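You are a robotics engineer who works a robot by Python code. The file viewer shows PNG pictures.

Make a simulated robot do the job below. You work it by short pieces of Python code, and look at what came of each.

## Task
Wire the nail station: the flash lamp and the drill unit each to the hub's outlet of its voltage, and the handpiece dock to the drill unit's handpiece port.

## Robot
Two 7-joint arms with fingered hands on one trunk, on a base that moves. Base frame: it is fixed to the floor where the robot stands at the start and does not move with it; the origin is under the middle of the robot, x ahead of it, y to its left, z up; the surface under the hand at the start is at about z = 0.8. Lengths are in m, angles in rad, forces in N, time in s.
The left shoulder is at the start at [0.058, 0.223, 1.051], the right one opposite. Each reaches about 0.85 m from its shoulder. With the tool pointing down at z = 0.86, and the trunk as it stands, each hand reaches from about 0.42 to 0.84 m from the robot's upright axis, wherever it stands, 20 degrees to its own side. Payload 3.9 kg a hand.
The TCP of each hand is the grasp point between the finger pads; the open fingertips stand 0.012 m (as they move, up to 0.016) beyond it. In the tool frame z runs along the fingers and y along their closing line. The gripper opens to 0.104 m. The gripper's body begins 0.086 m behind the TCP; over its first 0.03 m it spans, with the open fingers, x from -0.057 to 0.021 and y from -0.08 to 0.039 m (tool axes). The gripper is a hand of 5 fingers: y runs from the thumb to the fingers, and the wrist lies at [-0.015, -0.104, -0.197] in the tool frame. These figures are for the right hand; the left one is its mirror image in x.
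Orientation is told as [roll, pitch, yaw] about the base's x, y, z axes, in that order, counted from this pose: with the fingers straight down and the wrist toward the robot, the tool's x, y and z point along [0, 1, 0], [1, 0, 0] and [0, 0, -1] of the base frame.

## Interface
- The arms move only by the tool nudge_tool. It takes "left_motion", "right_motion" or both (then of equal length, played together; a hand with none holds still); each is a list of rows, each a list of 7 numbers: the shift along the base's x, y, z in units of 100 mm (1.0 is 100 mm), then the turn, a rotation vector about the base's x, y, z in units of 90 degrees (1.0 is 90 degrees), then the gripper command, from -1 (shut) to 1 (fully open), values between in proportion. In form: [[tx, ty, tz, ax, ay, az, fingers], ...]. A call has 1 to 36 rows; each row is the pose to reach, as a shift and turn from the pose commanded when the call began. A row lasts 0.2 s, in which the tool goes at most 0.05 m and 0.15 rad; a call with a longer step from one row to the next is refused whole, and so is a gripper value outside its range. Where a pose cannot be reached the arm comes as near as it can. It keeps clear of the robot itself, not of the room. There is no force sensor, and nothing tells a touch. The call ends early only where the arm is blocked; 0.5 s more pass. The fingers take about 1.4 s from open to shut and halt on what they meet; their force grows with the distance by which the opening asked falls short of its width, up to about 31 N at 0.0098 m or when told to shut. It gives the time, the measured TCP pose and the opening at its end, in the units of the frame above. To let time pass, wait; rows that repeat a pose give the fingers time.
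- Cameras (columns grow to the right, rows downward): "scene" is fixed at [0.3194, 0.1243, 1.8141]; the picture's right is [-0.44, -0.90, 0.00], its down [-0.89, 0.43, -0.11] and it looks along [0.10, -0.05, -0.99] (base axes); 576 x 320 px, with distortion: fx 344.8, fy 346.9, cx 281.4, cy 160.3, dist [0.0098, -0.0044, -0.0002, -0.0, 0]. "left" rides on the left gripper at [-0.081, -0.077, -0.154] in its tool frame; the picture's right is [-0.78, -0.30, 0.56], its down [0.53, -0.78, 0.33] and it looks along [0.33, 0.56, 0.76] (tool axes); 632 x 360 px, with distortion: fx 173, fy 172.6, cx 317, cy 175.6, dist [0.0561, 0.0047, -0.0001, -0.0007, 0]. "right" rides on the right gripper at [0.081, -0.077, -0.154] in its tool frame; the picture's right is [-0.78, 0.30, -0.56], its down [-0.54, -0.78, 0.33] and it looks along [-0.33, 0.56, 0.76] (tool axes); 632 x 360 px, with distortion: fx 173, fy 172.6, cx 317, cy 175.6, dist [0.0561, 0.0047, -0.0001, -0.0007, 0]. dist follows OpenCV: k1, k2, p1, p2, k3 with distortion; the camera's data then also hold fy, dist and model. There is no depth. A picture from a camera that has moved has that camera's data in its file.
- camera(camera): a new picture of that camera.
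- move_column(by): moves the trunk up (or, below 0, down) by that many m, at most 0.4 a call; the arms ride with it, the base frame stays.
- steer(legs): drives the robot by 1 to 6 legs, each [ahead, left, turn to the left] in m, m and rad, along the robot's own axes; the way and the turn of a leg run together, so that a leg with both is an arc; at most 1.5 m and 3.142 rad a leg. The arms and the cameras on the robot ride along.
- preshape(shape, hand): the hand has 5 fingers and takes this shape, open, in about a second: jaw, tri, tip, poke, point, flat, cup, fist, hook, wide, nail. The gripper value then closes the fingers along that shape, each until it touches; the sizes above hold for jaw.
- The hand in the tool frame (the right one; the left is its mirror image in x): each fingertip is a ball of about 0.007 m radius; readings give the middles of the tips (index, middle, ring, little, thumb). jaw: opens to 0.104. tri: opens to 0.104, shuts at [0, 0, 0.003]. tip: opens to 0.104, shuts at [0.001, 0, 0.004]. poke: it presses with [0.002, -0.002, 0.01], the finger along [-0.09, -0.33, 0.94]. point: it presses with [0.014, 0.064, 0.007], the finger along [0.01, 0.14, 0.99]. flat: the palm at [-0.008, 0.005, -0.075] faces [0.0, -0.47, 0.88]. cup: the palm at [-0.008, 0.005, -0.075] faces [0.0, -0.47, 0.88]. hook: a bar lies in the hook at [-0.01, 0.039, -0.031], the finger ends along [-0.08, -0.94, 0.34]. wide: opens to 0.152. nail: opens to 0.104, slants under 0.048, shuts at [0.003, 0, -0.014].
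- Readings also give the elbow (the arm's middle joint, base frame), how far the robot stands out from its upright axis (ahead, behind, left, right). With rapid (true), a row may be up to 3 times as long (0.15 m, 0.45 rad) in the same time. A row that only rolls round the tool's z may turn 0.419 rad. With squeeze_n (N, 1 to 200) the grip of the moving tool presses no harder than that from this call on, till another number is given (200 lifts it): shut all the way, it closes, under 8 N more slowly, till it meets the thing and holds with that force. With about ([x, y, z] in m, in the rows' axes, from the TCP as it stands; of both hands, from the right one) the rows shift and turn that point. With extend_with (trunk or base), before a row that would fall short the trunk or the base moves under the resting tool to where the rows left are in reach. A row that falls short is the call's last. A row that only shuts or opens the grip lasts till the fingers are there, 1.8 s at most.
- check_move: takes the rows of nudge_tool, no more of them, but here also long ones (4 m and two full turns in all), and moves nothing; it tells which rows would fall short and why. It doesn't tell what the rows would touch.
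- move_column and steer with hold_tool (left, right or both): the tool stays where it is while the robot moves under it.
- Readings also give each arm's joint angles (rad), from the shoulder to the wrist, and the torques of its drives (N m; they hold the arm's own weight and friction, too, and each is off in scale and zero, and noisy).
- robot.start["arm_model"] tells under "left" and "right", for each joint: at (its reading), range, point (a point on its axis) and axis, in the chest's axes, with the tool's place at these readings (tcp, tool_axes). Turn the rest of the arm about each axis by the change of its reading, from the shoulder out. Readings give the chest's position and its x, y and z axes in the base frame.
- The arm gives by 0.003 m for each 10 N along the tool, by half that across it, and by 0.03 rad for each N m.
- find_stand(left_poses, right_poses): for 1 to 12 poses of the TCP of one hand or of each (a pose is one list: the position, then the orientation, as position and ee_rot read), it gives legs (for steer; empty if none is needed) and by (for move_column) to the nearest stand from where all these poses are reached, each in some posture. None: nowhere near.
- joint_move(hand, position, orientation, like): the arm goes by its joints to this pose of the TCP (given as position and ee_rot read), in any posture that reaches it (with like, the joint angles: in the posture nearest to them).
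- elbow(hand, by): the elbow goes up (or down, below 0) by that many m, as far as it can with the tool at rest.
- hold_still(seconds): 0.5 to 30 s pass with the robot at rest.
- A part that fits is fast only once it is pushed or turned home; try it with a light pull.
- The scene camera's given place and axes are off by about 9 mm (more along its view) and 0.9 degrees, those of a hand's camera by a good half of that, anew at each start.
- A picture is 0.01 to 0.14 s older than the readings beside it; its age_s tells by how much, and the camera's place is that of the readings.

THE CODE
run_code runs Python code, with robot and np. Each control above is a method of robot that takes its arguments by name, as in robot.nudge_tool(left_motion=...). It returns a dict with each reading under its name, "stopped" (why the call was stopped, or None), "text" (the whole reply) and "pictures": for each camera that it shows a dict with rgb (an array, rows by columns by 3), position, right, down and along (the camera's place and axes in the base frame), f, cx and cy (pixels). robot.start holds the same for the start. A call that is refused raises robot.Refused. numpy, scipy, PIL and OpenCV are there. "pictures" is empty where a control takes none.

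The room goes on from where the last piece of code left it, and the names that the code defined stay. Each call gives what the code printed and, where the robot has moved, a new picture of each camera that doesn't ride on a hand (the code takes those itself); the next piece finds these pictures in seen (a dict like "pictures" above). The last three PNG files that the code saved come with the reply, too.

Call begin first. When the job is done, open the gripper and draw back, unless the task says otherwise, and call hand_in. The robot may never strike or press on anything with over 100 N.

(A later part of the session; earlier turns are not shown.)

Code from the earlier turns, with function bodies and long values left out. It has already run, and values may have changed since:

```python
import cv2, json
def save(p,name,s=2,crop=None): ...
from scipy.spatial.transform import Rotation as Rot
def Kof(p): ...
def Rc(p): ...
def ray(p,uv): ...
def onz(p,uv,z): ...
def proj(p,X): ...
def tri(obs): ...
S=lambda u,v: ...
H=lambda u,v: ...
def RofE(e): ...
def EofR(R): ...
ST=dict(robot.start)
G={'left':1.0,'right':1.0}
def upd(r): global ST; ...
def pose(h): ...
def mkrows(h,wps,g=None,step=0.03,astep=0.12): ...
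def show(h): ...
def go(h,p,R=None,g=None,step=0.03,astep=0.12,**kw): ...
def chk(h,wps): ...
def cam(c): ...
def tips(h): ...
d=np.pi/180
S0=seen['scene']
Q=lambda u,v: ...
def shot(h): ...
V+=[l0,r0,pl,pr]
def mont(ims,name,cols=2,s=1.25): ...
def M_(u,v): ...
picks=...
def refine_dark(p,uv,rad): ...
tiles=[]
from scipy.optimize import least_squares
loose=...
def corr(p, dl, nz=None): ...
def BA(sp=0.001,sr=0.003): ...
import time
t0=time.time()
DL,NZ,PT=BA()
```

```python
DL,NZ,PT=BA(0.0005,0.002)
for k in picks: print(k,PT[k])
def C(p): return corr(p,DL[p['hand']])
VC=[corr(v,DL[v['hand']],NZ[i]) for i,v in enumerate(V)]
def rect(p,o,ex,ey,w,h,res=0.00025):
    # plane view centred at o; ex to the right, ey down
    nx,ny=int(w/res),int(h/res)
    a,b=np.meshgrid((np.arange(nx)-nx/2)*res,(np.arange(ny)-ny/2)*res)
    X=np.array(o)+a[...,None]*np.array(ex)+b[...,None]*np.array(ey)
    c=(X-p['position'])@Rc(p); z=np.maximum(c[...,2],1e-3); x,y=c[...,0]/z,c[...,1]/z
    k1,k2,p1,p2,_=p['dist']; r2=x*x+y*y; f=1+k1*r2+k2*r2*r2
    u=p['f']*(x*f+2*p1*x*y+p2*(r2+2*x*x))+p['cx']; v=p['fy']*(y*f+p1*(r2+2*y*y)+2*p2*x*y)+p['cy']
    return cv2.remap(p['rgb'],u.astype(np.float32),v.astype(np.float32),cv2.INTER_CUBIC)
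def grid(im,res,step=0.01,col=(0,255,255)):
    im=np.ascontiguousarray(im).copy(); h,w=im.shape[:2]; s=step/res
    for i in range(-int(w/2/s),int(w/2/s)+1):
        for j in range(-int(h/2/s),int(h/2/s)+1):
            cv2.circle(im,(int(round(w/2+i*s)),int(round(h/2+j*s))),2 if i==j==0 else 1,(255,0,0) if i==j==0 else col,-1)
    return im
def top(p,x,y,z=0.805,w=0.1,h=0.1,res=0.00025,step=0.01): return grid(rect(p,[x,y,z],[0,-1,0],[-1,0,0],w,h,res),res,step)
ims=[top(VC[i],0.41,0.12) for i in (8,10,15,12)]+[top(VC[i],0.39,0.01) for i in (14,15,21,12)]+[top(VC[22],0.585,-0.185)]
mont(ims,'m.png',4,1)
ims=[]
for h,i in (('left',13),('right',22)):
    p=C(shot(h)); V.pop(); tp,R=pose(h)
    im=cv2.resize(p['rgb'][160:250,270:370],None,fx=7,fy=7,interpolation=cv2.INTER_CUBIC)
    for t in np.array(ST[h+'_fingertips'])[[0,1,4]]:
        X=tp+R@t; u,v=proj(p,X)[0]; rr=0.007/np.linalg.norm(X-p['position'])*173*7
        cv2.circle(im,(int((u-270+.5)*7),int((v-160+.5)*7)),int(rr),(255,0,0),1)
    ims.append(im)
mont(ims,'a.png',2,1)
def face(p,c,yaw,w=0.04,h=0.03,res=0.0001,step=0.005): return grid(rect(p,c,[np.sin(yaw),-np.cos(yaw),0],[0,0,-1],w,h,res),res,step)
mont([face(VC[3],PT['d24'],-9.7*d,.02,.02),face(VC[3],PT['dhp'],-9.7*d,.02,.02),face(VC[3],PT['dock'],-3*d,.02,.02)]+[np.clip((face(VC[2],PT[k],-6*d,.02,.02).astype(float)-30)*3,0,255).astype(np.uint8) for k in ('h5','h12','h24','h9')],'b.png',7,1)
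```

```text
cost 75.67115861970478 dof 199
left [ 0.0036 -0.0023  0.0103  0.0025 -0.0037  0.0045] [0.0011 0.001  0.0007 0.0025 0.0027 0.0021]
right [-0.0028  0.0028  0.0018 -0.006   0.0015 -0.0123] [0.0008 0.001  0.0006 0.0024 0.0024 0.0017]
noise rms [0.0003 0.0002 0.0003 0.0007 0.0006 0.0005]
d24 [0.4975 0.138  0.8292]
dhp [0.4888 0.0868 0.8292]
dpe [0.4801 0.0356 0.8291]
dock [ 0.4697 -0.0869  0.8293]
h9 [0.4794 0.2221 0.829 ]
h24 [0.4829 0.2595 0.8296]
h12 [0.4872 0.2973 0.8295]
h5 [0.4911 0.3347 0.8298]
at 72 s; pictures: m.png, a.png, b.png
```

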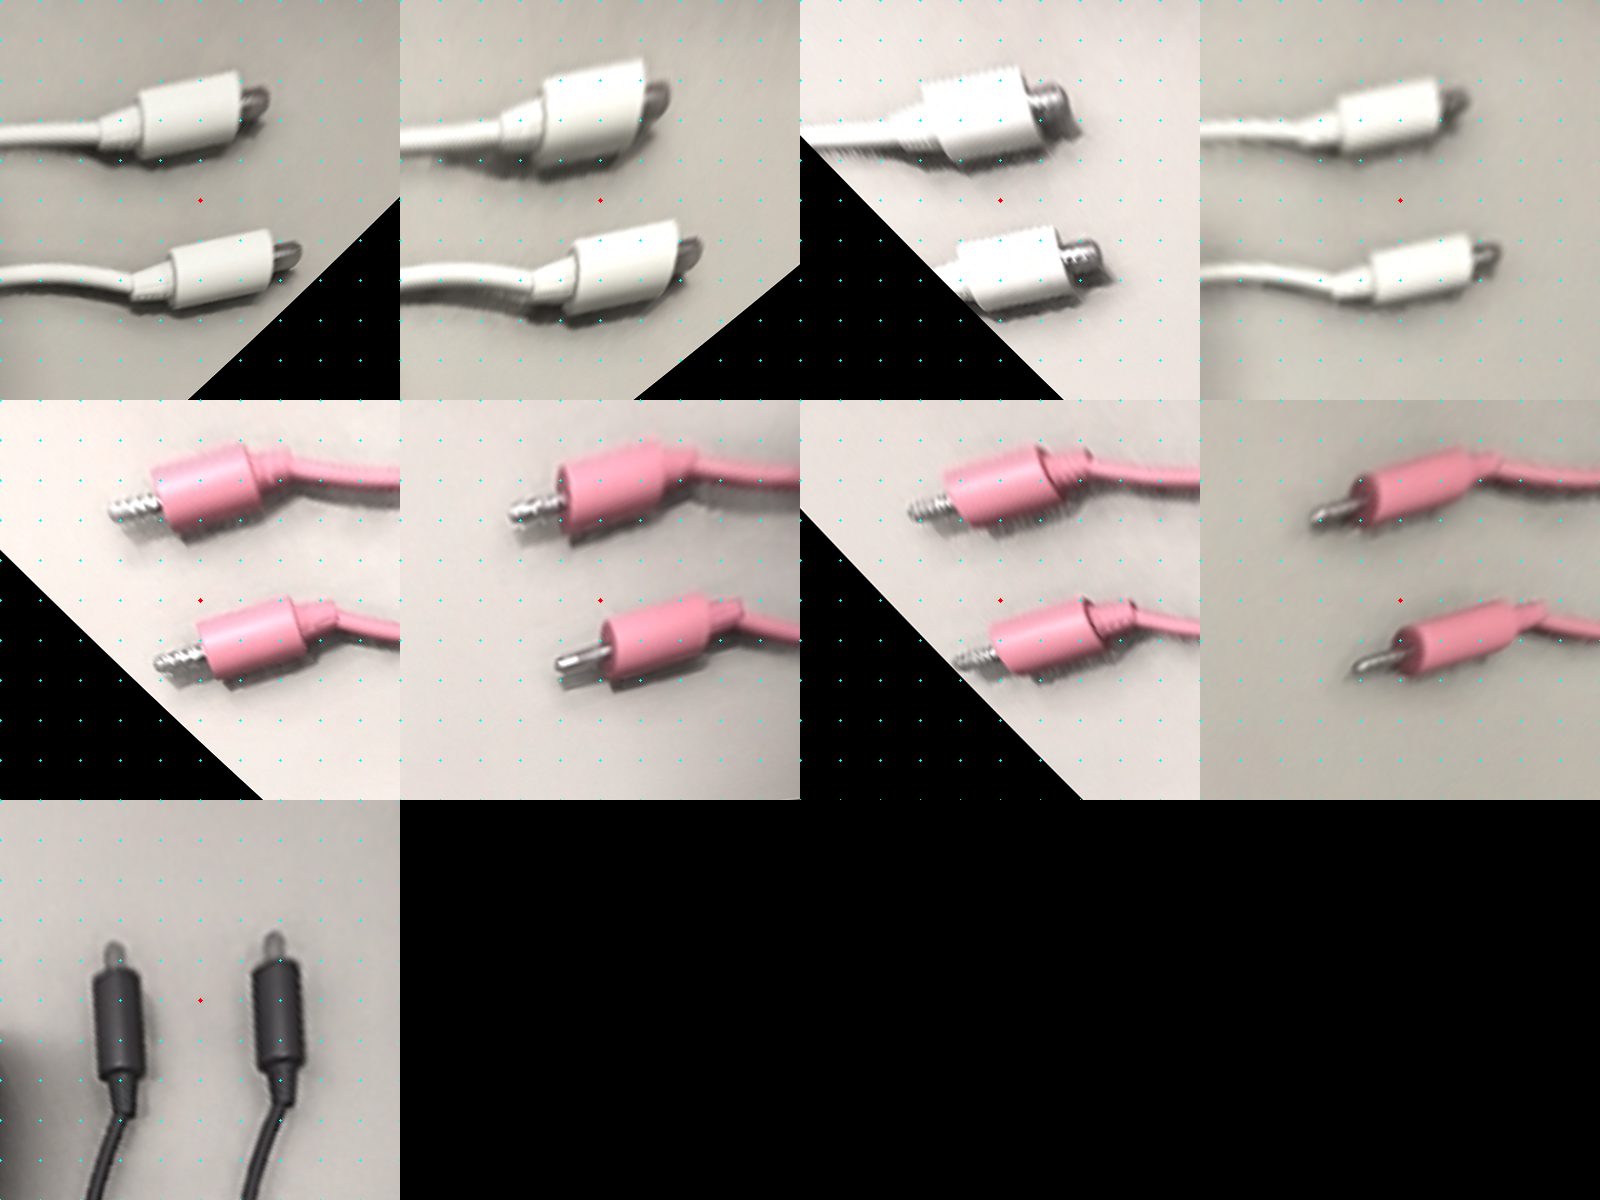

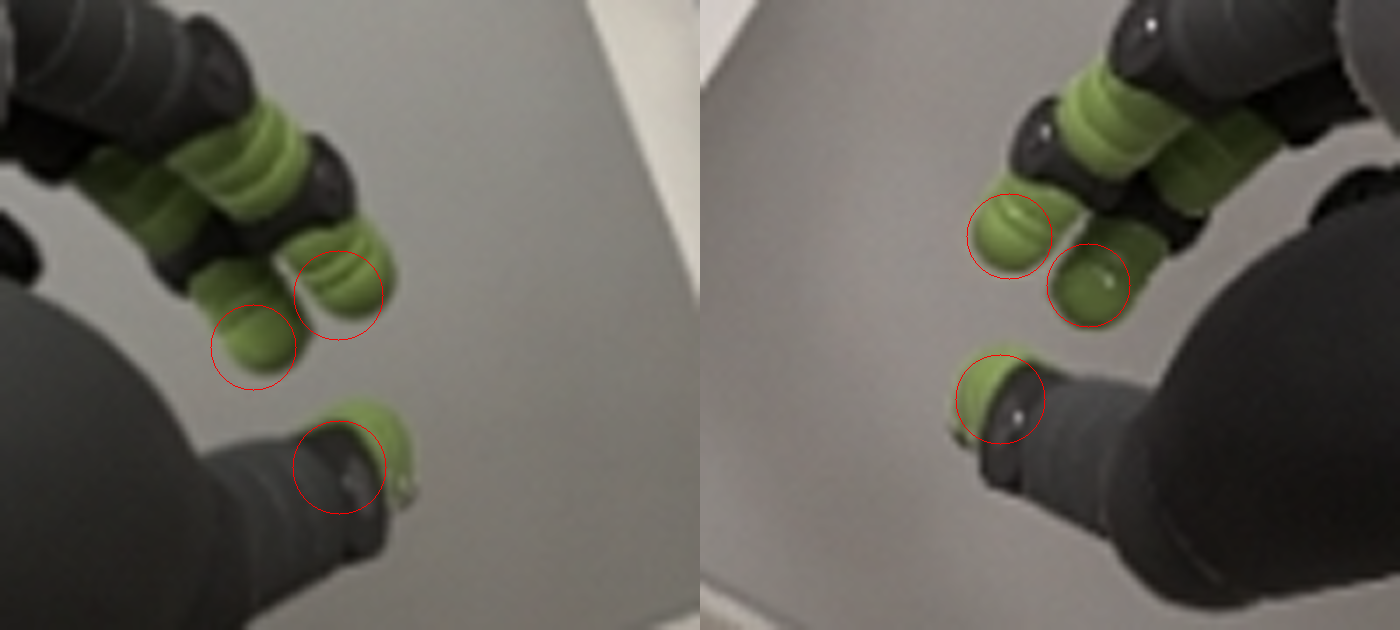

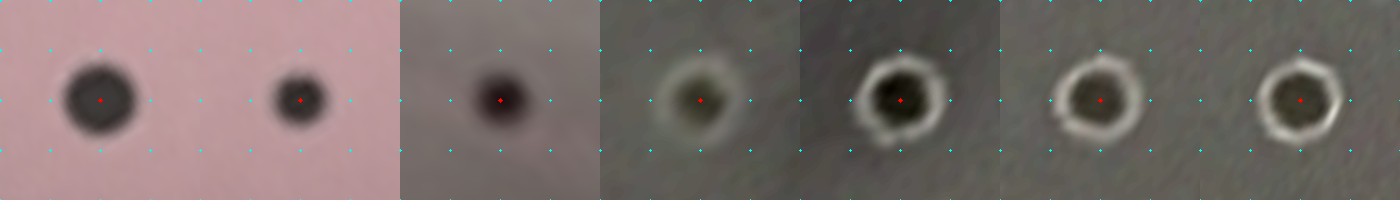

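```python
tips('left');tips('right')
c7=lambda u,v:(270+(u%700+.5)/7-.5,160+(v+.5)/7-.5)
FT={'left':(13,[([-0.008,0.0113,0.0043],c7(348,276)),([0.009,0.0116,0.004],c7(263,333))]),'right':(22,[([0.008,0.0113,0.0043],c7(1012,228)),([-0.009,0.0116,0.004],c7(1093,288))])}
MOUNT={}
for h,idx in (('left',range(7,14)),('right',range(14,23))):
    os_=[RofE(V[i]['te']).T@(V[i]['position']-V[i]['tp']) for i in idx]; Rs=[RofE(V[i]['te']).T@Rc(V[i]) for i in idx]
    print(h,np.mean(os_,0),np.std(os_,0),np.std(Rs,0).max())
    U,_,Vt=np.linalg.svd(np.mean(Rs,0)); Rm=U@Vt
    MOUNT[h]=dict(V[idx[0]],position=np.mean(os_,0),right=Rm[:,0],down=Rm[:,1],along=Rm[:,2])
def BA(sp=0.001,sr=0.003):
    allp={**picks,**loose}; names=list(allp); nv=23
    X0=np.array([PT[k] for k in names])
    byv={i:[(n,allp[k][i],0.15 if k in picks else 0.8) for n,k in enumerate(names) if i in allp[k]] for i in range(nv)}
    def f(x):
        dl={'left':x[:6],'right':x[6:12]}; nz=x[12:12+6*nv].reshape(-1,6); X=x[12+6*nv:].reshape(-1,3)
        res=[x[:3]/.005,x[3:6]/.009,x[6:9]/.005,x[9:12]/.009,(nz[:,:3]/sp).ravel(),(nz[:,3:]/sr).ravel()]
        for i,L in byv.items():
            if not L: continue
            q=corr(V[i],dl[V[i]['hand']],nz[i])
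            res.append(((proj(q,X[[a[0] for a in L]])-np.array([a[1] for a in L]))/np.array([[a[2]] for a in L])).ravel())
        for h in dl:
            q=corr(MOUNT[h],dl[h]); res.append(((proj(q,[a[0] for a in FT[h][1]])-np.array([a[1] for a in FT[h][1]]))/0.6).ravel())
        return np.concatenate(res)
    x0=np.r_[DL['left'],DL['right'],NZ.ravel(),X0.ravel()]
    s=least_squares(f,x0,x_scale=0.001,loss='soft_l1',f_scale=2,max_nfev=25)
    x=s.x; Cv=np.linalg.inv(s.jac.T@s.jac); sd=np.sqrt(np.diag(Cv))
    print('cost',2*s.cost,'dof',len(s.fun)-len(x),'tip res',s.fun[-8:]*0.6)
    print('left',x[:6],sd[:6]);print('right',x[6:12],sd[6:12])
    nz=x[12:12+6*nv].reshape(-1,6); print('noise rms',nz.std(0))
    return {'left':x[:6],'right':x[6:12]},nz,dict(zip(names,x[12+6*nv:].reshape(-1,3)))
DL,NZ,PT=BA(0.0005,0.002)
for k in picks: print(k,PT[k])
VC=[corr(v,DL[v['hand']],NZ[i]) for i,v in enumerate(V[:23])]
def Rg(h,yaw,a,pitch=0,roll=0):
    # yaw: plug heading (deg); a: angle of the plug from the tool's z toward the index side
    sg=1 if h=='right' else -1; a=a*d
    dt=np.array([sg*np.sin(a),0,np.cos(a)]); nt=np.array([sg*np.cos(a),0,-np.sin(a)])
    W=Rot.from_euler('xyz',[roll*d,-pitch*d,yaw*d]).as_matrix()
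    D,N=W[:,0],W[:,2]
    return np.array([D,N,np.cross(D,N)]).T@np.array([dt,nt,np.cross(dt,nt)])
chk('right',[([0.38,-0.05,0.90],Rg('right',105,50)),([0.381,-0.005,0.81],None),([0.381,-0.005,0.87],None),([0.42,-0.087,0.87],Rg('right',-3,50)),([0.455,-0.087,0.83],None)])
```

```text
left tri 0.011 [[-0.0078, 0.0115, 0.0045], [0.0091, 0.0116, 0.0042], [0.025, -0.007, -0.055], [0.0363, -0.0079, -0.0605], [0.0005, -0.0125, 0.0032]]
right tri 0.0109 [[0.0078, 0.0117, 0.004], [-0.009, 0.0126, 0.0048], [-0.0252, -0.007, -0.0557], [-0.0377, -0.0093, -0.0611], [0.0, -0.0129, 0.0032]]
left [-0.0812 -0.0767 -0.1533] [0.001  0.0009 0.0006] 0.0014418288963483085
right [ 0.0802 -0.076  -0.1529] [0.0012 0.0012 0.0011] 0.0011813383678449235
cost 110.37373959905416 dof 207 tip res [-0.1674  0.6277 -0.3961 -0.1204 -0.1302  0.8106  0.1286 -0.4313]
left [ 0.0032 -0.0018  0.0102  0.0027 -0.0034  0.0044] [0.0006 0.0006 0.0006 0.0021 0.0022 0.0016]
right [-0.0028  0.0027  0.0015 -0.0064  0.0008 -0.0127] [0.0005 0.0006 0.0005 0.0021 0.0021 0.0014]
noise rms [0.0003 0.0003 0.0003 0.0009 0.0007 0.0006]
d24 [0.4975 0.1383 0.829 ]
dhp [0.4887 0.0871 0.829 ]
dpe [0.48   0.0359 0.8289]
dock [ 0.4696 -0.0867  0.8291]
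h9 [0.4791 0.2225 0.8288]
h24 [0.4826 0.2599 0.8295]
h12 [0.4868 0.2977 0.8294]
h5 [0.4906 0.3351 0.8298]
right hand would fall short: row 13, 14 (row 13: the arm would meet the robot's body; short by 0.008 m and 0.157 rad; another posture of the arm reaches the last pose; with extend_with the robot looks for a place from which the rows are in reach)
right fingertips at the last pose, as now bent (base frame): [[0.465, -0.101, 0.833], [0.452, -0.1, 0.822], [0.402, -0.078, 0.858], [0.39, -0.076, 0.854], [0.459, -0.075, 0.829]]
at 72 s; pictures: scene
```

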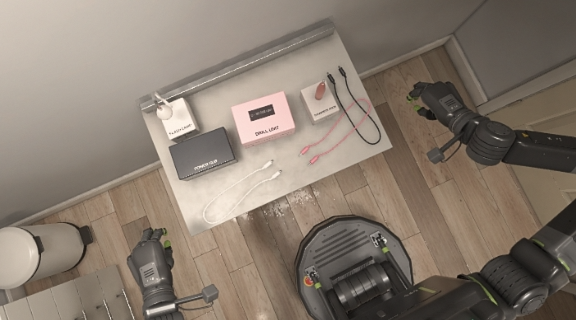

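```python
Mi=np.diag([-1,1,1.]); Rm=(Rc(MOUNT['right'])+Mi@Rc(MOUNT['left'])@Mi)/2
U,_,Vt=np.linalg.svd(Rm);Rm=U@Vt; print(Rm.T)
for h,R_,o in (('right',Rm,[0.081,-0.0767,-0.1536]),('left',Mi@Rm@Mi,[-0.081,-0.0767,-0.1536])):
    MOUNT[h].update(position=np.array(o),right=R_[:,0],down=R_[:,1],along=R_[:,2])
DL,NZ,PT=BA(0.0003,0.001)
for k in picks: print(k,PT[k])
VC=[corr(v,DL[v['hand']],NZ[i]) for i,v in enumerate(V[:23])]
def toolof(p):
    U,_,Vt=np.linalg.svd(Rc(p)); R=U@Vt@Rc(MOUNT[p['hand']]).T
    return np.array(p['position'])-R@MOUNT[p['hand']]['position'],R
AM=robot.start['arm_model']
def chest(): return np.array(ST['chest position']),np.array(ST['chest axes']).T
def FK(h,q,ch=None):
    m=AM[h]; R=np.eye(3);t=np.zeros(3); pts=[];axs=[]
    for i in range(7):
        a=np.array(m['axis'][i]);a/=np.linalg.norm(a);p=np.array(m['point'][i])
        pts.append(R@p+t);axs.append(R@a)
        Ri=Rot.from_rotvec(a*(q[i]-m['at'][i])).as_matrix()
        t=t+R@(p-Ri@p);R=R@Ri
    cp,cR=ch or chest()
    return cp+cR@(R@np.array(m['tcp'])+t),cR@R@np.array(m['tool_axes']).T,np.array(pts)@cR.T+cp,np.array(axs)@cR.T
def IK(h,p,R,q0,ch=None,ez=None):
    lo,hi=np.array(AM[h]['range']).T
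    def f(q):
        a,b,pts,_=FK(h,q,ch)
        r=[(a-p)*10,Rot.from_matrix(b@R.T).as_rotvec()*2,(q-q0)*0.003]
        if ez is not None: r.append([(pts[3][2]-ez)*0.5])
        return np.concatenate(r)
    s=least_squares(f,np.clip(q0,lo+1e-3,hi-1e-3),bounds=(lo,hi),max_nfev=60)
    a,b,pts,_=FK(h,s.x,ch)
    return s.x,np.linalg.norm(a-p),pts
def chat(x,y,th,dz=0):
    Rz=Rot.from_euler('z',th*d).as_matrix()
    return (np.array([x,y,1.0565+dz])+Rz@[0.017,0,0],Rz@chest()[1])
q=np.array(ST['right_joint angles']);print(FK('right',q)[0],ST['right_position'])
for by in (0,0.15,0.3):
  for ez in (0.85,1.0,1.15):
    q=np.array(ST['right_joint angles']); ch=chat(-0.12,by,0)
    for yaw,p in ((105,[0.38,-0.005,0.81]),(50,[0.42,-0.04,0.85]),(-3,[0.455,-0.087,0.83])):
        q,e,pts=IK('right',np.array(p),Rg('right',yaw,50),q,ch,ez)
        if yaw!=50: print(by,ez,yaw,q.round(2),round(e,4),pts[3].round(2),pts[5].round(2))
print('cabinet',onz(S0,(128,268),0.0),onz(S0,(128,268),0.8),'bin',onz(S0,(92,235),0.0),'right wall',onz(S0,(455,37),0),onz(S0,(500,110),0))
```

```text
[[-0.7763  0.296  -0.5566]
 [-0.5346 -0.7769  0.3324]
 [-0.334   0.5556  0.7614]]
cost 160.52854424097058 dof 207 tip res [-0.0087  0.8034 -0.2452  0.0537  0.3596  0.7181  0.5381 -0.5679]
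left [ 0.0035 -0.0021  0.0104  0.0023 -0.0033  0.0043] [0.0005 0.0005 0.0004 0.0016 0.0017 0.0012]
right [-0.0029  0.0027  0.0016 -0.0062  0.0014 -0.0127] [0.0005 0.0005 0.0003 0.0016 0.0016 0.001 ]
noise rms [0.0003 0.0003 0.0003 0.0006 0.0004 0.0004]
d24 [0.4975 0.1382 0.8291]
dhp [0.4887 0.087  0.829 ]
dpe [0.4801 0.0357 0.8289]
dock [ 0.4697 -0.0869  0.8292]
h9 [0.4793 0.2222 0.8288]
h24 [0.4828 0.2597 0.8294]
h12 [0.4871 0.2975 0.8293]
h5 [0.4909 0.3349 0.8297]
[ 0.3789 -0.2782  0.9628] [0.3803, -0.2777, 0.9606]
0 0.85 105 [ 0.91  0.57 -0.82  1.91  0.98 -1.04  0.93] 0.0 [ 0.14 -0.39  0.85] [ 0.31 -0.17  0.95]
0 0.85 -3 [ 0.79 -0.23 -0.58  1.61 -0.84 -2.01  2.  ] 0.0001 [ 0.13 -0.14  0.8 ] [0.32 0.02 0.97]
0 1.0 105 [ 1.54  0.75 -1.65  1.91  1.04 -0.54  1.36] 0.0 [ 0.18 -0.43  1.  ] [ 0.31 -0.17  0.95]
0 1.0 -3 [ 1.58  0.24 -1.61  1.6   0.69 -2.01  3.  ] 0.0135 [ 0.25 -0.28  1.  ] [0.33 0.01 0.98]
0 1.15 105 [ 2.13  0.51 -2.43  1.91 -0.09 -0.18  2.91] 0.0 [ 0.21 -0.37  1.15] [ 0.31 -0.17  0.95]
0 1.15 -3 [ 1.59  0.24 -1.61  1.6   0.69 -2.01  3.  ] 0.0134 [ 0.25 -0.28  1.  ] [0.33 0.01 0.98]
0.15 0.85 105 [ 0.66  0.79 -0.41  1.89  1.33 -1.11  0.51] 0.0 [ 0.06 -0.3   0.85] [ 0.31 -0.17  0.95]
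0.15 0.85 -3 [ 0.76  0.19 -0.5   1.87 -0.51 -2.01  1.96] 0.0001 [ 0.13 -0.13  0.79] [0.32 0.02 0.97]
0.15 1.0 105 [ 1.41  1.12 -1.48  1.89  1.67 -0.54  0.57] 0.0 [ 0.09 -0.36  1.  ] [ 0.31 -0.17  0.95]
0.15 1.0 -3 [ 1.55  0.64 -1.59  1.87  0.59 -1.96  2.97] 0.0 [ 0.21 -0.25  1.  ] [0.32 0.02 0.97]
0.15 1.15 105 [ 2.18  0.93 -2.5   1.89  2.86 -0.14 -0.34] 0.0001 [ 0.13 -0.33  1.12] [ 0.31 -0.17  0.95]
0.15 1.15 -3 [ 0.76  0.2  -0.5   1.87  2.64  2.01 -1.17] 0.0008 [ 0.13 -0.13  0.79] [0.32 0.02 0.97]
0.3 0.85 105 [ 0.52  0.84 -0.01  1.63  1.55 -1.35  0.1 ] 0.0 [ 0.03 -0.17  0.85] [ 0.31 -0.17  0.95]
0.3 0.85 -3 [ 0.76  0.71 -0.49  1.9   0.   -1.84  2.15] 0.0 [ 0.09 -0.13  0.85] [0.32 0.02 0.97]
0.3 1.0 105 [ 1.15  1.31 -1.17  1.63  2.18 -0.78 -0.09] 0.0 [ 0.02 -0.24  1.  ] [ 0.31 -0.17  0.95]
0.3 1.0 -3 [ 1.45  1.03 -1.46  1.9   0.5  -1.69  2.72] 0.0 [ 0.11 -0.19  1.  ] [0.32 0.02 0.97]
0.3 1.15 105 [ 2.23  1.2  -2.55  1.63  2.86 -0.57 -0.56] 0.0001 [ 0.06 -0.23  1.1 ] [ 0.31 -0.17  0.95]
0.3 1.15 -3 [ 0.65  0.44 -0.2   1.9   2.86  1.8  -1.3 ] 0.0004 [ 0.09 -0.06  0.8 ] [0.32 0.03 0.97]
cabinet [0.3545 0.9774 0.    ] [0.339  0.6012 0.8   ] bin [0.5871 1.0795 0.    ] right wall [ 0.6989 -1.1226  0.    ] [ 0.236  -1.1398  0.    ]
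at 72 s; pictures: none, as the robot has not moved
```

```python
def margin(h,q):
    lo,hi=np.array(AM[h]['range']).T; return np.minimum(q-lo,hi-q).min()
for bx,by,th in ((-0.12,-0.25,0),(-0.12,-0.35,0),(-0.18,-0.35,0),(-0.12,-0.35,15),(-0.15,-0.42,15)):
  for ez in (0.9,1.0):
    q=np.array(ST['left_joint angles']); ch=chat(bx,by,th)
    for yaw,p in ((0,[0.38,-0.005,0.9]),(50,[0.38,-0.005,0.9]),(105,[0.38,-0.005,0.81]),(50,[0.42,0.04,0.85]),(-10,[0.475,0.089,0.83]),(-3,[0.455,-0.087,0.83])):
        q,e,pts=IK('left',np.array(p),Rg('left',yaw,-45),q,ch,ez)
        if yaw in(105,-10,-3): print(bx,by,th,ez,yaw,q.round(2),round(e,4),round(margin('left',q),2),pts[3].round(2),pts[5].round(2))
```

```text
-0.12 -0.25 0 0.9 105 [ 0.71 -0.4   0.56  0.89  0.29  2.01  0.17] 0.0647 0.0 [ 0.11 -0.15  0.8 ] [ 0.39 -0.12  0.69]
-0.12 -0.25 0 0.9 -10 [ 0.65 -0.4   0.91  1.2  -0.6   0.9   2.06] 0.0002 0.0 [ 0.09 -0.14  0.78] [0.33 0.01 0.68]
-0.12 -0.25 0 0.9 -3 [ 0.42 -0.4   0.12  1.1   0.32  1.15  1.18] 0.0001 0.0 [ 0.03 -0.15  0.76] [ 0.32 -0.18  0.68]
-0.12 -0.25 0 1.0 105 [ 0.71 -0.4   0.56  0.89  0.29  2.01  0.18] 0.0647 0.0 [ 0.11 -0.15  0.8 ] [ 0.39 -0.12  0.69]
-0.12 -0.25 0 1.0 -10 [ 0.65 -0.4   0.92  1.2  -0.6   0.9   2.06] 0.0005 0.0 [ 0.09 -0.14  0.78] [0.33 0.01 0.68]
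-0.12 -0.25 0 1.0 -3 [ 0.42 -0.4   0.12  1.1   0.32  1.15  1.18] 0.0002 0.0 [ 0.03 -0.15  0.76] [ 0.32 -0.18  0.68]
-0.12 -0.35 0 0.9 105 [ 1.04 -0.39  1.35  0.76 -0.    2.01  0.62] 0.0504 0.0 [ 0.18 -0.23  0.85] [ 0.42 -0.15  0.7 ]
-0.12 -0.35 0 0.9 -10 [ 1.29 -0.18  2.2   1.1  -1.81  1.47  2.45] 0.0 0.22 [ 0.22 -0.17  0.9 ] [0.33 0.01 0.68]
-0.12 -0.35 0 0.9 -3 [ 1.41 -0.4   2.57  1.12 -1.8   1.79  2.1 ] 0.0102 0.0 [ 0.22 -0.25  0.94] [ 0.33 -0.17  0.67]
-0.12 -0.35 0 1.0 105 [ 1.04 -0.39  1.36  0.76 -0.01  2.01  0.62] 0.0504 0.0 [ 0.18 -0.23  0.85] [ 0.42 -0.15  0.7 ]
-0.12 -0.35 0 1.0 -10 [ 1.43 -0.03  2.57  1.1  -2.16  1.67  2.36] 0.0002 0.0 [ 0.24 -0.13  0.94] [0.33 0.01 0.68]
-0.12 -0.35 0 1.0 -3 [ 1.41 -0.4   2.57  1.12 -1.8   1.79  2.1 ] 0.0102 0.0 [ 0.22 -0.25  0.94] [ 0.33 -0.17  0.67]
-0.18 -0.35 0 0.9 105 [ 1.06 -0.31  1.24  0.59 -0.    2.01  0.49] 0.0664 0.0 [ 0.13 -0.21  0.86] [ 0.39 -0.15  0.71]
-0.18 -0.35 0 0.9 -10 [1.03 0.22 0.27 0.03 0.22 1.36 1.83] 0.0127 0.0 [ 0.13 -0.05  0.86] [0.35 0.01 0.66]
-0.18 -0.35 0 0.9 -3 [ 1.03 -0.1  -0.05  0.03  0.66  1.63  1.48] 0.0216 0.0 [ 0.14 -0.16  0.85] [ 0.36 -0.19  0.65]
-0.18 -0.35 0 1.0 105 [ 1.06 -0.31  1.25  0.59 -0.01  2.01  0.5 ] 0.0664 0.0 [ 0.13 -0.21  0.86] [ 0.39 -0.15  0.71]
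-0.18 -0.35 0 1.0 -10 [1.03 0.22 0.19 0.03 0.3  1.36 1.83] 0.0127 0.0 [ 0.13 -0.05  0.86] [0.35 0.01 0.66]
-0.18 -0.35 0 1.0 -3 [ 1.03 -0.1  -0.07  0.03  0.69  1.63  1.48] 0.0215 0.0 [ 0.14 -0.16  0.85] [ 0.36 -0.19  0.65]
-0.12 -0.35 15 0.9 105 [ 0.86 -0.4   0.54  0.6   0.33  2.01  0.31] 0.0658 0.0 [ 0.11 -0.18  0.83] [ 0.38 -0.14  0.7 ]
-0.12 -0.35 15 0.9 -10 [ 1.15 -0.34  1.8   0.76 -1.58  1.29  2.23] 0.0001 0.06 [ 0.15 -0.14  0.87] [0.33 0.01 0.68]
-0.12 -0.35 15 0.9 -3 [ 1.18 -0.4   2.57  0.41 -2.07  1.74  1.68] 0.0195 0.0 [ 0.15 -0.17  0.87] [ 0.35 -0.18  0.65]
-0.12 -0.35 15 1.0 105 [ 0.86 -0.4   0.54  0.6   0.33  2.01  0.32] 0.0658 0.0 [ 0.11 -0.18  0.83] [ 0.38 -0.14  0.7 ]
-0.12 -0.35 15 1.0 -10 [ 1.05  0.01 -0.    0.03  0.32  1.37  1.82] 0.0135 0.0 [ 0.13 -0.05  0.86] [0.35 0.01 0.66]
-0.12 -0.35 15 1.0 -3 [ 1.34 -0.01 -2.39  0.92  2.86  2.    1.33] 0.0002 0.0 [ 0.17 -0.06  0.91] [ 0.32 -0.18  0.68]
-0.15 -0.42 15 0.9 105 [ 1.07 -0.35  1.1   0.4  -0.    2.01  0.49] 0.0751 0.0 [ 0.11 -0.22  0.86] [ 0.37 -0.17  0.72]
-0.15 -0.42 15 0.9 -10 [ 1.07  0.08  0.55  0.11 -0.26  1.15  1.91] 0.0047 0.08 [ 0.09 -0.09  0.86] [0.32 0.01 0.69]
-0.15 -0.42 15 0.9 -3 [ 1.04 -0.19 -0.06  0.03  0.51  1.5   1.54] 0.0125 0.0 [ 0.11 -0.19  0.86] [ 0.34 -0.18  0.66]
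-0.15 -0.42 15 1.0 105 [ 1.07 -0.35  1.11  0.4  -0.01  2.01  0.49] 0.0751 0.0 [ 0.11 -0.22  0.86] [ 0.37 -0.17  0.72]
-0.15 -0.42 15 1.0 -10 [1.09 0.1  0.15 0.07 0.15 1.17 1.89] 0.0048 0.04 [ 0.1  -0.09  0.87] [0.32 0.01 0.69]
-0.15 -0.42 15 1.0 -3 [ 1.04 -0.19 -0.14  0.03  0.59  1.5   1.54] 0.0125 0.0 [ 0.11 -0.19  0.86] [ 0.34 -0.18  0.66]
at 72 s; pictures: none, as the robot has not moved
```

```python
def dn(h,a):
    sg=1 if h=='right' else -1; a=a*d
    return np.array([sg*np.sin(a),0,np.cos(a)]),np.array([sg*np.sign(a)*np.cos(a),0,-abs(np.sin(a))])
def Rg(h,yaw,a,pitch=0,roll=0):
    dt,nt=dn(h,a)
    W=Rot.from_euler('xyz',[roll*d,-pitch*d,yaw*d]).as_matrix()
    D,N=W[:,0],W[:,2]
    return np.array([D,N,np.cross(D,N)]).T@np.array([dt,nt,np.cross(dt,nt)])
for bx,by,th in ((-0.12,-0.15,0),(-0.12,-0.25,0),(-0.12,-0.35,0),(-0.12,-0.35,15)):
  for ez in (0.9,1.0):
    q=np.array(ST['left_joint angles']); ch=chat(bx,by,th)
    for yaw,p in ((50,[0.38,-0.005,0.9]),(105,[0.38,-0.005,0.81]),(50,[0.42,0.04,0.85]),(-10,[0.475,0.089,0.83]),(-3,[0.455,-0.087,0.83])):
        q,e,pts=IK('left',np.array(p),Rg('left',yaw,-45),q,ch,ez)
        if yaw in(105,-10,-3): print(bx,by,th,ez,yaw,q.round(2),round(e,4),round(margin('left',q),2),pts[3].round(2),pts[5].round(2))
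```

```text
-0.12 -0.15 0 0.9 105 [ 0.71 -0.21 -0.55  1.68 -0.98 -2.01  0.  ] 0.0002 0.0 [ 0.11 -0.01  0.79] [ 0.31 -0.16  0.96]
-0.12 -0.15 0 0.9 -10 [ 0.9   0.88 -0.56  1.64  1.61 -1.05 -1.67] 0.0 0.87 [0.09 0.32 0.9 ] [0.37 0.21 0.98]
-0.12 -0.15 0 0.9 -3 [ 1.1   0.66 -0.97  1.87  1.   -0.9  -0.87] 0.0 0.64 [0.16 0.26 0.9 ] [0.33 0.02 0.98]
-0.12 -0.15 0 1.0 105 [ 1.78  0.22 -1.91  1.68  0.98 -2.01  1.4 ] 0.0002 0.0 [0.26 0.12 1.06] [ 0.31 -0.16  0.96]
-0.12 -0.15 0 1.0 -10 [ 1.4   1.08 -1.34  1.64  2.02 -0.69 -1.78] 0.0 0.85 [0.1  0.35 1.  ] [0.37 0.21 0.98]
-0.12 -0.15 0 1.0 -3 [ 1.53  0.77 -1.53  1.87  1.04 -0.59 -0.59] 0.0 0.64 [0.18 0.29 1.  ] [0.33 0.02 0.98]
-0.12 -0.25 0 0.9 105 [ 0.69  0.06 -0.47  1.86 -0.77 -2.01 -0.05] 0.0002 0.0 [ 0.12 -0.02  0.78] [ 0.31 -0.16  0.96]
-0.12 -0.25 0 0.9 -10 [ 0.82  0.92 -0.34  1.44  1.73 -1.24 -1.93] 0.0 0.77 [0.07 0.23 0.9 ] [0.37 0.21 0.98]
-0.12 -0.25 0 0.9 -3 [ 0.95  0.85 -0.74  1.87  1.27 -0.9  -1.18] 0.0 0.64 [0.11 0.21 0.9 ] [0.33 0.02 0.98]
-0.12 -0.25 0 1.0 105 [ 1.71  0.54 -1.83  1.86  0.77 -2.01  1.25] 0.0001 0.0 [0.23 0.12 1.04] [ 0.31 -0.16  0.96]
-0.12 -0.25 0 1.0 -10 [ 1.32  1.18 -1.22  1.44  2.24 -0.88 -2.1 ] 0.0 0.63 [0.07 0.27 1.  ] [0.37 0.21 0.98]
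-0.12 -0.25 0 1.0 -3 [ 1.45  1.01 -1.43  1.87  1.42 -0.55 -1.06] 0.0 0.64 [0.12 0.24 1.  ] [0.33 0.02 0.98]
-0.12 -0.35 0 0.9 105 [ 0.72  0.45 -0.49  1.94 -0.36 -2.01  0.11] 0.0004 0.0 [0.11 0.01 0.81] [ 0.31 -0.16  0.96]
-0.12 -0.35 0 0.9 -10 [ 0.87  0.86 -0.1   1.12  1.65 -1.52 -2.17] 0.0 0.49 [0.09 0.12 0.9 ] [0.37 0.21 0.98]
-0.12 -0.35 0 0.9 -3 [ 0.77  0.96 -0.47  1.77  1.53 -0.98 -1.52] 0.0 0.74 [0.06 0.13 0.9 ] [0.33 0.02 0.98]
-0.12 -0.35 0 1.0 105 [ 1.52  0.84 -1.59  1.94  0.51 -1.95  0.98] 0.0 0.06 [0.16 0.1  1.  ] [ 0.31 -0.16  0.96]
-0.12 -0.35 0 1.0 -10 [ 1.31  1.18 -1.15  1.12  2.35 -1.14 -2.35] 0.0 0.51 [0.07 0.17 1.  ] [0.37 0.21 0.98]
-0.12 -0.35 0 1.0 -3 [ 1.33  1.19 -1.27  1.77  1.85 -0.61 -1.58] 0.0 0.74 [0.07 0.17 1.  ] [0.33 0.02 0.98]
-0.12 -0.35 15 0.9 105 [ 1.2   0.41 -1.14  1.69  0.08 -1.95  0.52] 0.0 0.05 [0.11 0.06 0.9 ] [ 0.31 -0.16  0.96]
-0.12 -0.35 15 0.9 -10 [ 1.22  0.31  0.14  0.78  1.02 -1.74 -2.37] 0.0001 0.27 [0.12 0.05 0.91] [0.37 0.21 0.98]
-0.12 -0.35 15 0.9 -3 [ 1.11  0.62 -0.79  1.52  1.52 -1.03 -1.61] 0.0 0.98 [0.05 0.11 0.9 ] [0.33 0.02 0.98]
-0.12 -0.35 15 1.0 105 [ 1.57  0.47 -1.64  1.69  0.51 -1.84  0.89] 0.0 0.16 [0.13 0.08 1.  ] [ 0.31 -0.16  0.96]
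-0.12 -0.35 15 1.0 -10 [ 1.52  0.7  -1.34  0.78  2.34 -1.23 -2.42] 0.0 0.52 [0.07 0.14 1.  ] [0.37 0.21 0.98]
-0.12 -0.35 15 1.0 -3 [ 1.52  0.77 -1.47  1.52  1.95 -0.65 -1.69] 0.0 0.91 [0.06 0.15 1.  ] [0.33 0.02 0.98]
at 72 s; pictures: none, as the robot has not moved
```

```python
q00=np.array([1.52,0.84,-1.59,1.94,0.51,-1.95,0.98])
for dz in (0,0.1,0.2):
 for bx,by,th in ((-0.12,-0.35,0),(-0.2,-0.35,0),(-0.12,-0.35,15),(-0.1,-0.42,20),(-0.05,-0.45,30)):
  out=[]
  for ez in (0.9,1.0,1.1):
    q,e,pts=IK('left',np.array([0.38,-0.005,0.81]),Rg('left',105,-45),q00,chat(bx,by,th,dz),ez+dz*0.6)
    out.append((round(float(q[5]),2),round(float(q[3]),2),round(float(e),3),round(float(pts[3][2]),2)))
  print(dz,bx,by,th,out)
print(robot.find_stand(left_poses=[[0.38,-0.005,0.81]+list(EofR(Rg('left',105,-45))),[0.475,0.089,0.83]+list(EofR(Rg('left',-10,-45)))])['text'])
```

```text
0 -0.12 -0.35 0 [(-2.01, 1.94, 0.0, 0.96), (-1.95, 1.94, 0.0, 1.0), (-1.72, 1.94, 0.0, 1.1)]
0 -0.2 -0.35 0 [(-1.89, 1.6, 0.0, 0.9), (-1.79, 1.6, 0.0, 1.0), (-1.55, 1.6, 0.0, 1.1)]
0 -0.12 -0.35 15 [(-1.95, 1.69, 0.0, 0.9), (-1.84, 1.69, 0.0, 1.0), (-1.61, 1.69, 0.0, 1.1)]
0 -0.1 -0.42 20 [(-1.82, 1.69, 0.0, 0.9), (-1.71, 1.69, 0.0, 1.0), (-1.5, 1.69, 0.0, 1.1)]
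0 -0.05 -0.45 30 [(-1.76, 1.72, 0.0, 0.9), (-1.65, 1.72, 0.0, 1.0), (-1.45, 1.72, 0.0, 1.1)]
0.1 -0.12 -0.35 0 [(-1.88, 1.8, 0.0, 0.96), (-1.8, 1.8, 0.0, 1.06), (-1.58, 1.8, 0.0, 1.16)]
0.1 -0.2 -0.35 0 [(-1.72, 1.46, 0.0, 0.96), (-1.64, 1.46, 0.0, 1.06), (-1.39, 1.46, 0.0, 1.16)]
0.1 -0.12 -0.35 15 [(-1.78, 1.55, 0.0, 0.96), (-1.7, 1.55, 0.0, 1.06), (-1.45, 1.55, 0.0, 1.16)]
0.1 -0.1 -0.42 20 [(-1.64, 1.55, 0.0, 0.96), (-1.57, 1.55, 0.0, 1.06), (-1.36, 1.55, 0.0, 1.16)]
0.1 -0.05 -0.45 30 [(-1.58, 1.58, 0.0, 0.96), (-1.52, 1.58, 0.0, 1.06), (-1.32, 1.58, 0.0, 1.16)]
0.2 -0.12 -0.35 0 [(-1.67, 1.56, 0.0, 1.02), (-1.63, 1.56, 0.0, 1.12), (-1.36, 1.56, 0.0, 1.22)]
0.2 -0.2 -0.35 0 [(-1.5, 1.2, 0.0, 1.02), (-1.45, 1.2, 0.0, 1.12), (-1.19, 1.2, 0.0, 1.2)]
0.2 -0.12 -0.35 15 [(-1.56, 1.3, 0.0, 1.02), (-1.51, 1.3, 0.0, 1.12), (-1.25, 1.3, 0.0, 1.21)]
0.2 -0.1 -0.42 20 [(-1.43, 1.3, 0.0, 1.02), (-1.4, 1.3, 0.0, 1.12), (-1.17, 1.3, 0.0, 1.21)]
0.2 -0.05 -0.45 30 [(-1.37, 1.33, 0.0, 1.02), (-1.35, 1.33, 0.0, 1.12), (-1.14, 1.33, 0.0, 1.21)]
legs: []
by: -0.1
at 72 s; pictures: scene
```

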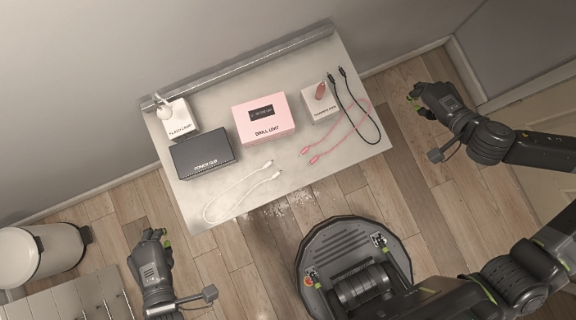

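```python
upd(robot.move_column(by=0.1))
r=upd(robot.steer(legs=[[0,-0.32,0]])); print(r['text'])
upd(robot.preshape(shape='tip',hand='left')); G['left']=1
upd(robot.nudge_tool(left_motion=[[0,0,0,0,0,0,-0.45]])); G['left']=-0.45; tips('left')
chk('left',[([0.38,0.02,0.98],Rg('left',30,-45)),([0.38,-0.005,0.90],Rg('left',105,-45)),([0.381,-0.005,0.81],None),([0.381,-0.005,0.86],None),([0.43,0.09,0.86],Rg('left',-10,-45)),([0.475,0.089,0.83],None)])
```

```text
t: 76.4
left_position: [0.3588, 0.0947, 1.1013]
left_ee_rot: [0.0, -0.346, -0.005]
left_grip_width: 0.011
left_shape: tri
left_fingertips: [[-0.0078, 0.0115, 0.0045], [0.0091, 0.0116, 0.0042], [0.025, -0.007, -0.055], [0.0363, -0.0079, -0.0605], [0.0005, -0.0125, 0.0032]]
left_joint angles: [1.204, 1.546, -0.82, 2.014, 1.229, -0.993, 0.553]
left_joint torques: [9.94, 2.56, 8.2, 0.39, -0.55, 0.97, 0.05]
left_elbow: [-0.0679, 0.2271, 1.156]
right_position: [0.3827, -0.6001, 1.0618]
right_ee_rot: [-0.002, -0.264, 0.001]
right_grip_width: 0.0109
right_shape: tri
right_fingertips: [[0.0078, 0.0117, 0.004], [-0.009, 0.0126, 0.0048], [-0.0252, -0.007, -0.0557], [-0.0377, -0.0093, -0.0611], [0.0, -0.0129, 0.0032]]
right_joint angles: [1.482, 1.183, -1.159, 2.131, 0.942, -1.288, 0.956]
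right_joint torques: [8.98, 1.55, 7.12, 0.09, -0.76, 0.77, 0.25]
right_elbow: [0.0452, -0.8424, 1.1425]
trunk travel left (down, up): [-0.273, 0.119]
robot x, y, heading: [-0.1173, -0.3189, 0.002]
stands out: [0.547, 0.383, 0.615, 0.592]
chest position: [-0.1349, -0.3228, 1.1575]
chest axes: [[0.9986, 0.0012, -0.0525], [-0.0011, 1.0, 0.0002], [0.0525, -0.0001, 0.9986]]
left tip 0.0295 [[-0.0001, 0.0205, 0.0038], [0.0088, -0.0035, -0.0468], [0.025, -0.007, -0.055], [0.037, -0.0085, -0.0626], [0.0002, -0.0217, 0.0032]]
every row is in reach
left fingertips at the last pose, as now bent (base frame): [[0.473, 0.068, 0.827], [0.448, 0.098, 0.87], [0.455, 0.1, 0.887], [0.458, 0.1, 0.9], [0.48, 0.111, 0.828]]
at 80 s; pictures: scene
```

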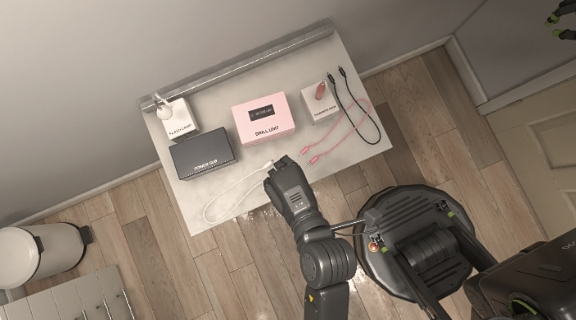

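```python
LAST={}
def snap(h):
    r=robot.camera(camera=h); p=dict(r['pictures'][h]); p['hand']=h
    q=C(p); q['T']=toolof(p); LAST[h]=q; return q
def pose(h): return snap(h)['T']
PIN=np.array([0,-0.0005,0.0035])
def pinch(h):
    p,R=pose(h); return p+R@PIN
def goP(h,P,R,**kw):
    r=go(h,np.array(P)-R@PIN,R,**kw); p,Ra=pose(h)
    print('  pinch',p+Ra@PIN,'err mm',((p+Ra@PIN-np.array(P))*1000).round(1),'deg',(Rot.from_matrix(Ra@R.T).as_rotvec()/d).round(2)); return r
def vview(p,X,D,w=0.08,h=0.05,res=0.0001):
    # view plane through X, square to the sight line, right = D projected
    v=np.array(X)-p['position']; v/=np.linalg.norm(v)
    ex=np.array(D,float)-v*(v@D); ex/=np.linalg.norm(ex); ey=np.cross(v,ex)
    im=rect(p,X,ex,ey,w,h,res); ny,nx=im.shape[:2]
    def to(Pw):
        Pw=np.atleast_2d(Pw); r=Pw-p['position']; t=((np.array(X)-p['position'])@v)/(r@v); Y=p['position']+r*t[:,None]-X
        return np.c_[Y@ex/res+nx/2,Y@ey/res+ny/2]
    def back(u,vv): return tuple(proj(p,np.array(X)+ex*(u-nx/2)*res+ey*(vv-ny/2)*res)[0])
    return np.ascontiguousarray(im),to,back,(ex,ey,v)
PLUG={'jack':dict(pin=0.014,rp=0.00175,body=0.024,rb=0.0055),'barrel':dict(pin=0.009,rp=0.00275,body=0.024,rb=0.0055)}
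def circ(c,D,r):
    a=np.cross(D,[0.1,0.2,1]);a/=np.linalg.norm(a);b=np.cross(D,a);t=np.linspace(0,2*np.pi,33)
    return np.array(c)+r*(np.cos(t)[:,None]*a+np.sin(t)[:,None]*b)
def drawplug(im,to,tip,D,kind,col=(0,255,0)):
    g=PLUG[kind]; D=np.array(D)
    for s0,s1,r in ((0,g['pin'],g['rp']),(g['pin'],g['pin']+g['body'],g['rb'])):
        pts=np.r_[to(circ(tip-D*s0,D,r)),to(circ(tip-D*s1,D,r))]
        cv2.polylines(im,[cv2.convexHull(np.round(pts).astype(np.int32))],True,col,1)
    return im
def mark(im,to,X,col=(255,0,0),r=3):
    for u,v in to(X): cv2.drawMarker(im,(int(round(u)),int(round(v))),col,0,2*r+5,1)
    return im
def Dv(yaw,pitch=0): return np.array([np.cos(yaw*d)*np.cos(pitch*d),np.sin(yaw*d)*np.cos(pitch*d),np.sin(pitch*d)])
go('left',[0.38,0.02,1.0],Rg('left',30,-45))
goP('left',[0.3815,-0.0041,0.90],Rg('left',106,-45))
goP('left',[0.3815,-0.0041,0.85],Rg('left',106,-45))
a=snap('left'); save(a,'a.png',2.5)
tipA=np.array([0.374,0.0218,0.8055]);DA=Dv(106.2)
ims=[]
for p in (VC[14],VC[15],VC[18],VC[12],VC[9],a):
    im,to,bk,_=vview(p,tipA-DA*0.022,DA,0.065,0.035); ims.append(drawplug(im,to,tipA,DA,'jack'))
mont(ims,'m.png',2,1)
```

```text
left p [0.3803 0.0181 0.9984] e [ 0.787 -0.002 -1.05 ] w 0.0295 q [1.051, 1.405, -0.972, 2.121, 1.044, -0.766, -0.454] elb [-0.0336, 0.2233, 1.1274] t 82.5
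left p [ 0.3821 -0.0063  0.9035] e [0.786 0.004 0.285] w 0.03 q [1.169, 0.677, -1.279, 1.765, 0.297, -2.009, 0.784] elb [0.1486, 0.0905, 1.0423] t 86.2
  pinch [ 0.3845 -0.0041  0.9006] err mm [ 3.  -0.   0.6] deg [-0.1   0.21  0.26]
left p [ 0.381  -0.0052  0.8515] e [ 0.781 -0.003  0.277] w 0.03 q [1.094, 0.67, -1.333, 1.721, 0.248, -1.925, 0.862] elb [0.138, 0.0891, 1.0232] t 87.1
  pinch [ 0.3813 -0.004   0.8492] err mm [-0.2  0.1 -0.8] deg [-0.22 -0.09 -0.15]
at 87 s; pictures: scene, a.png, m.png
```

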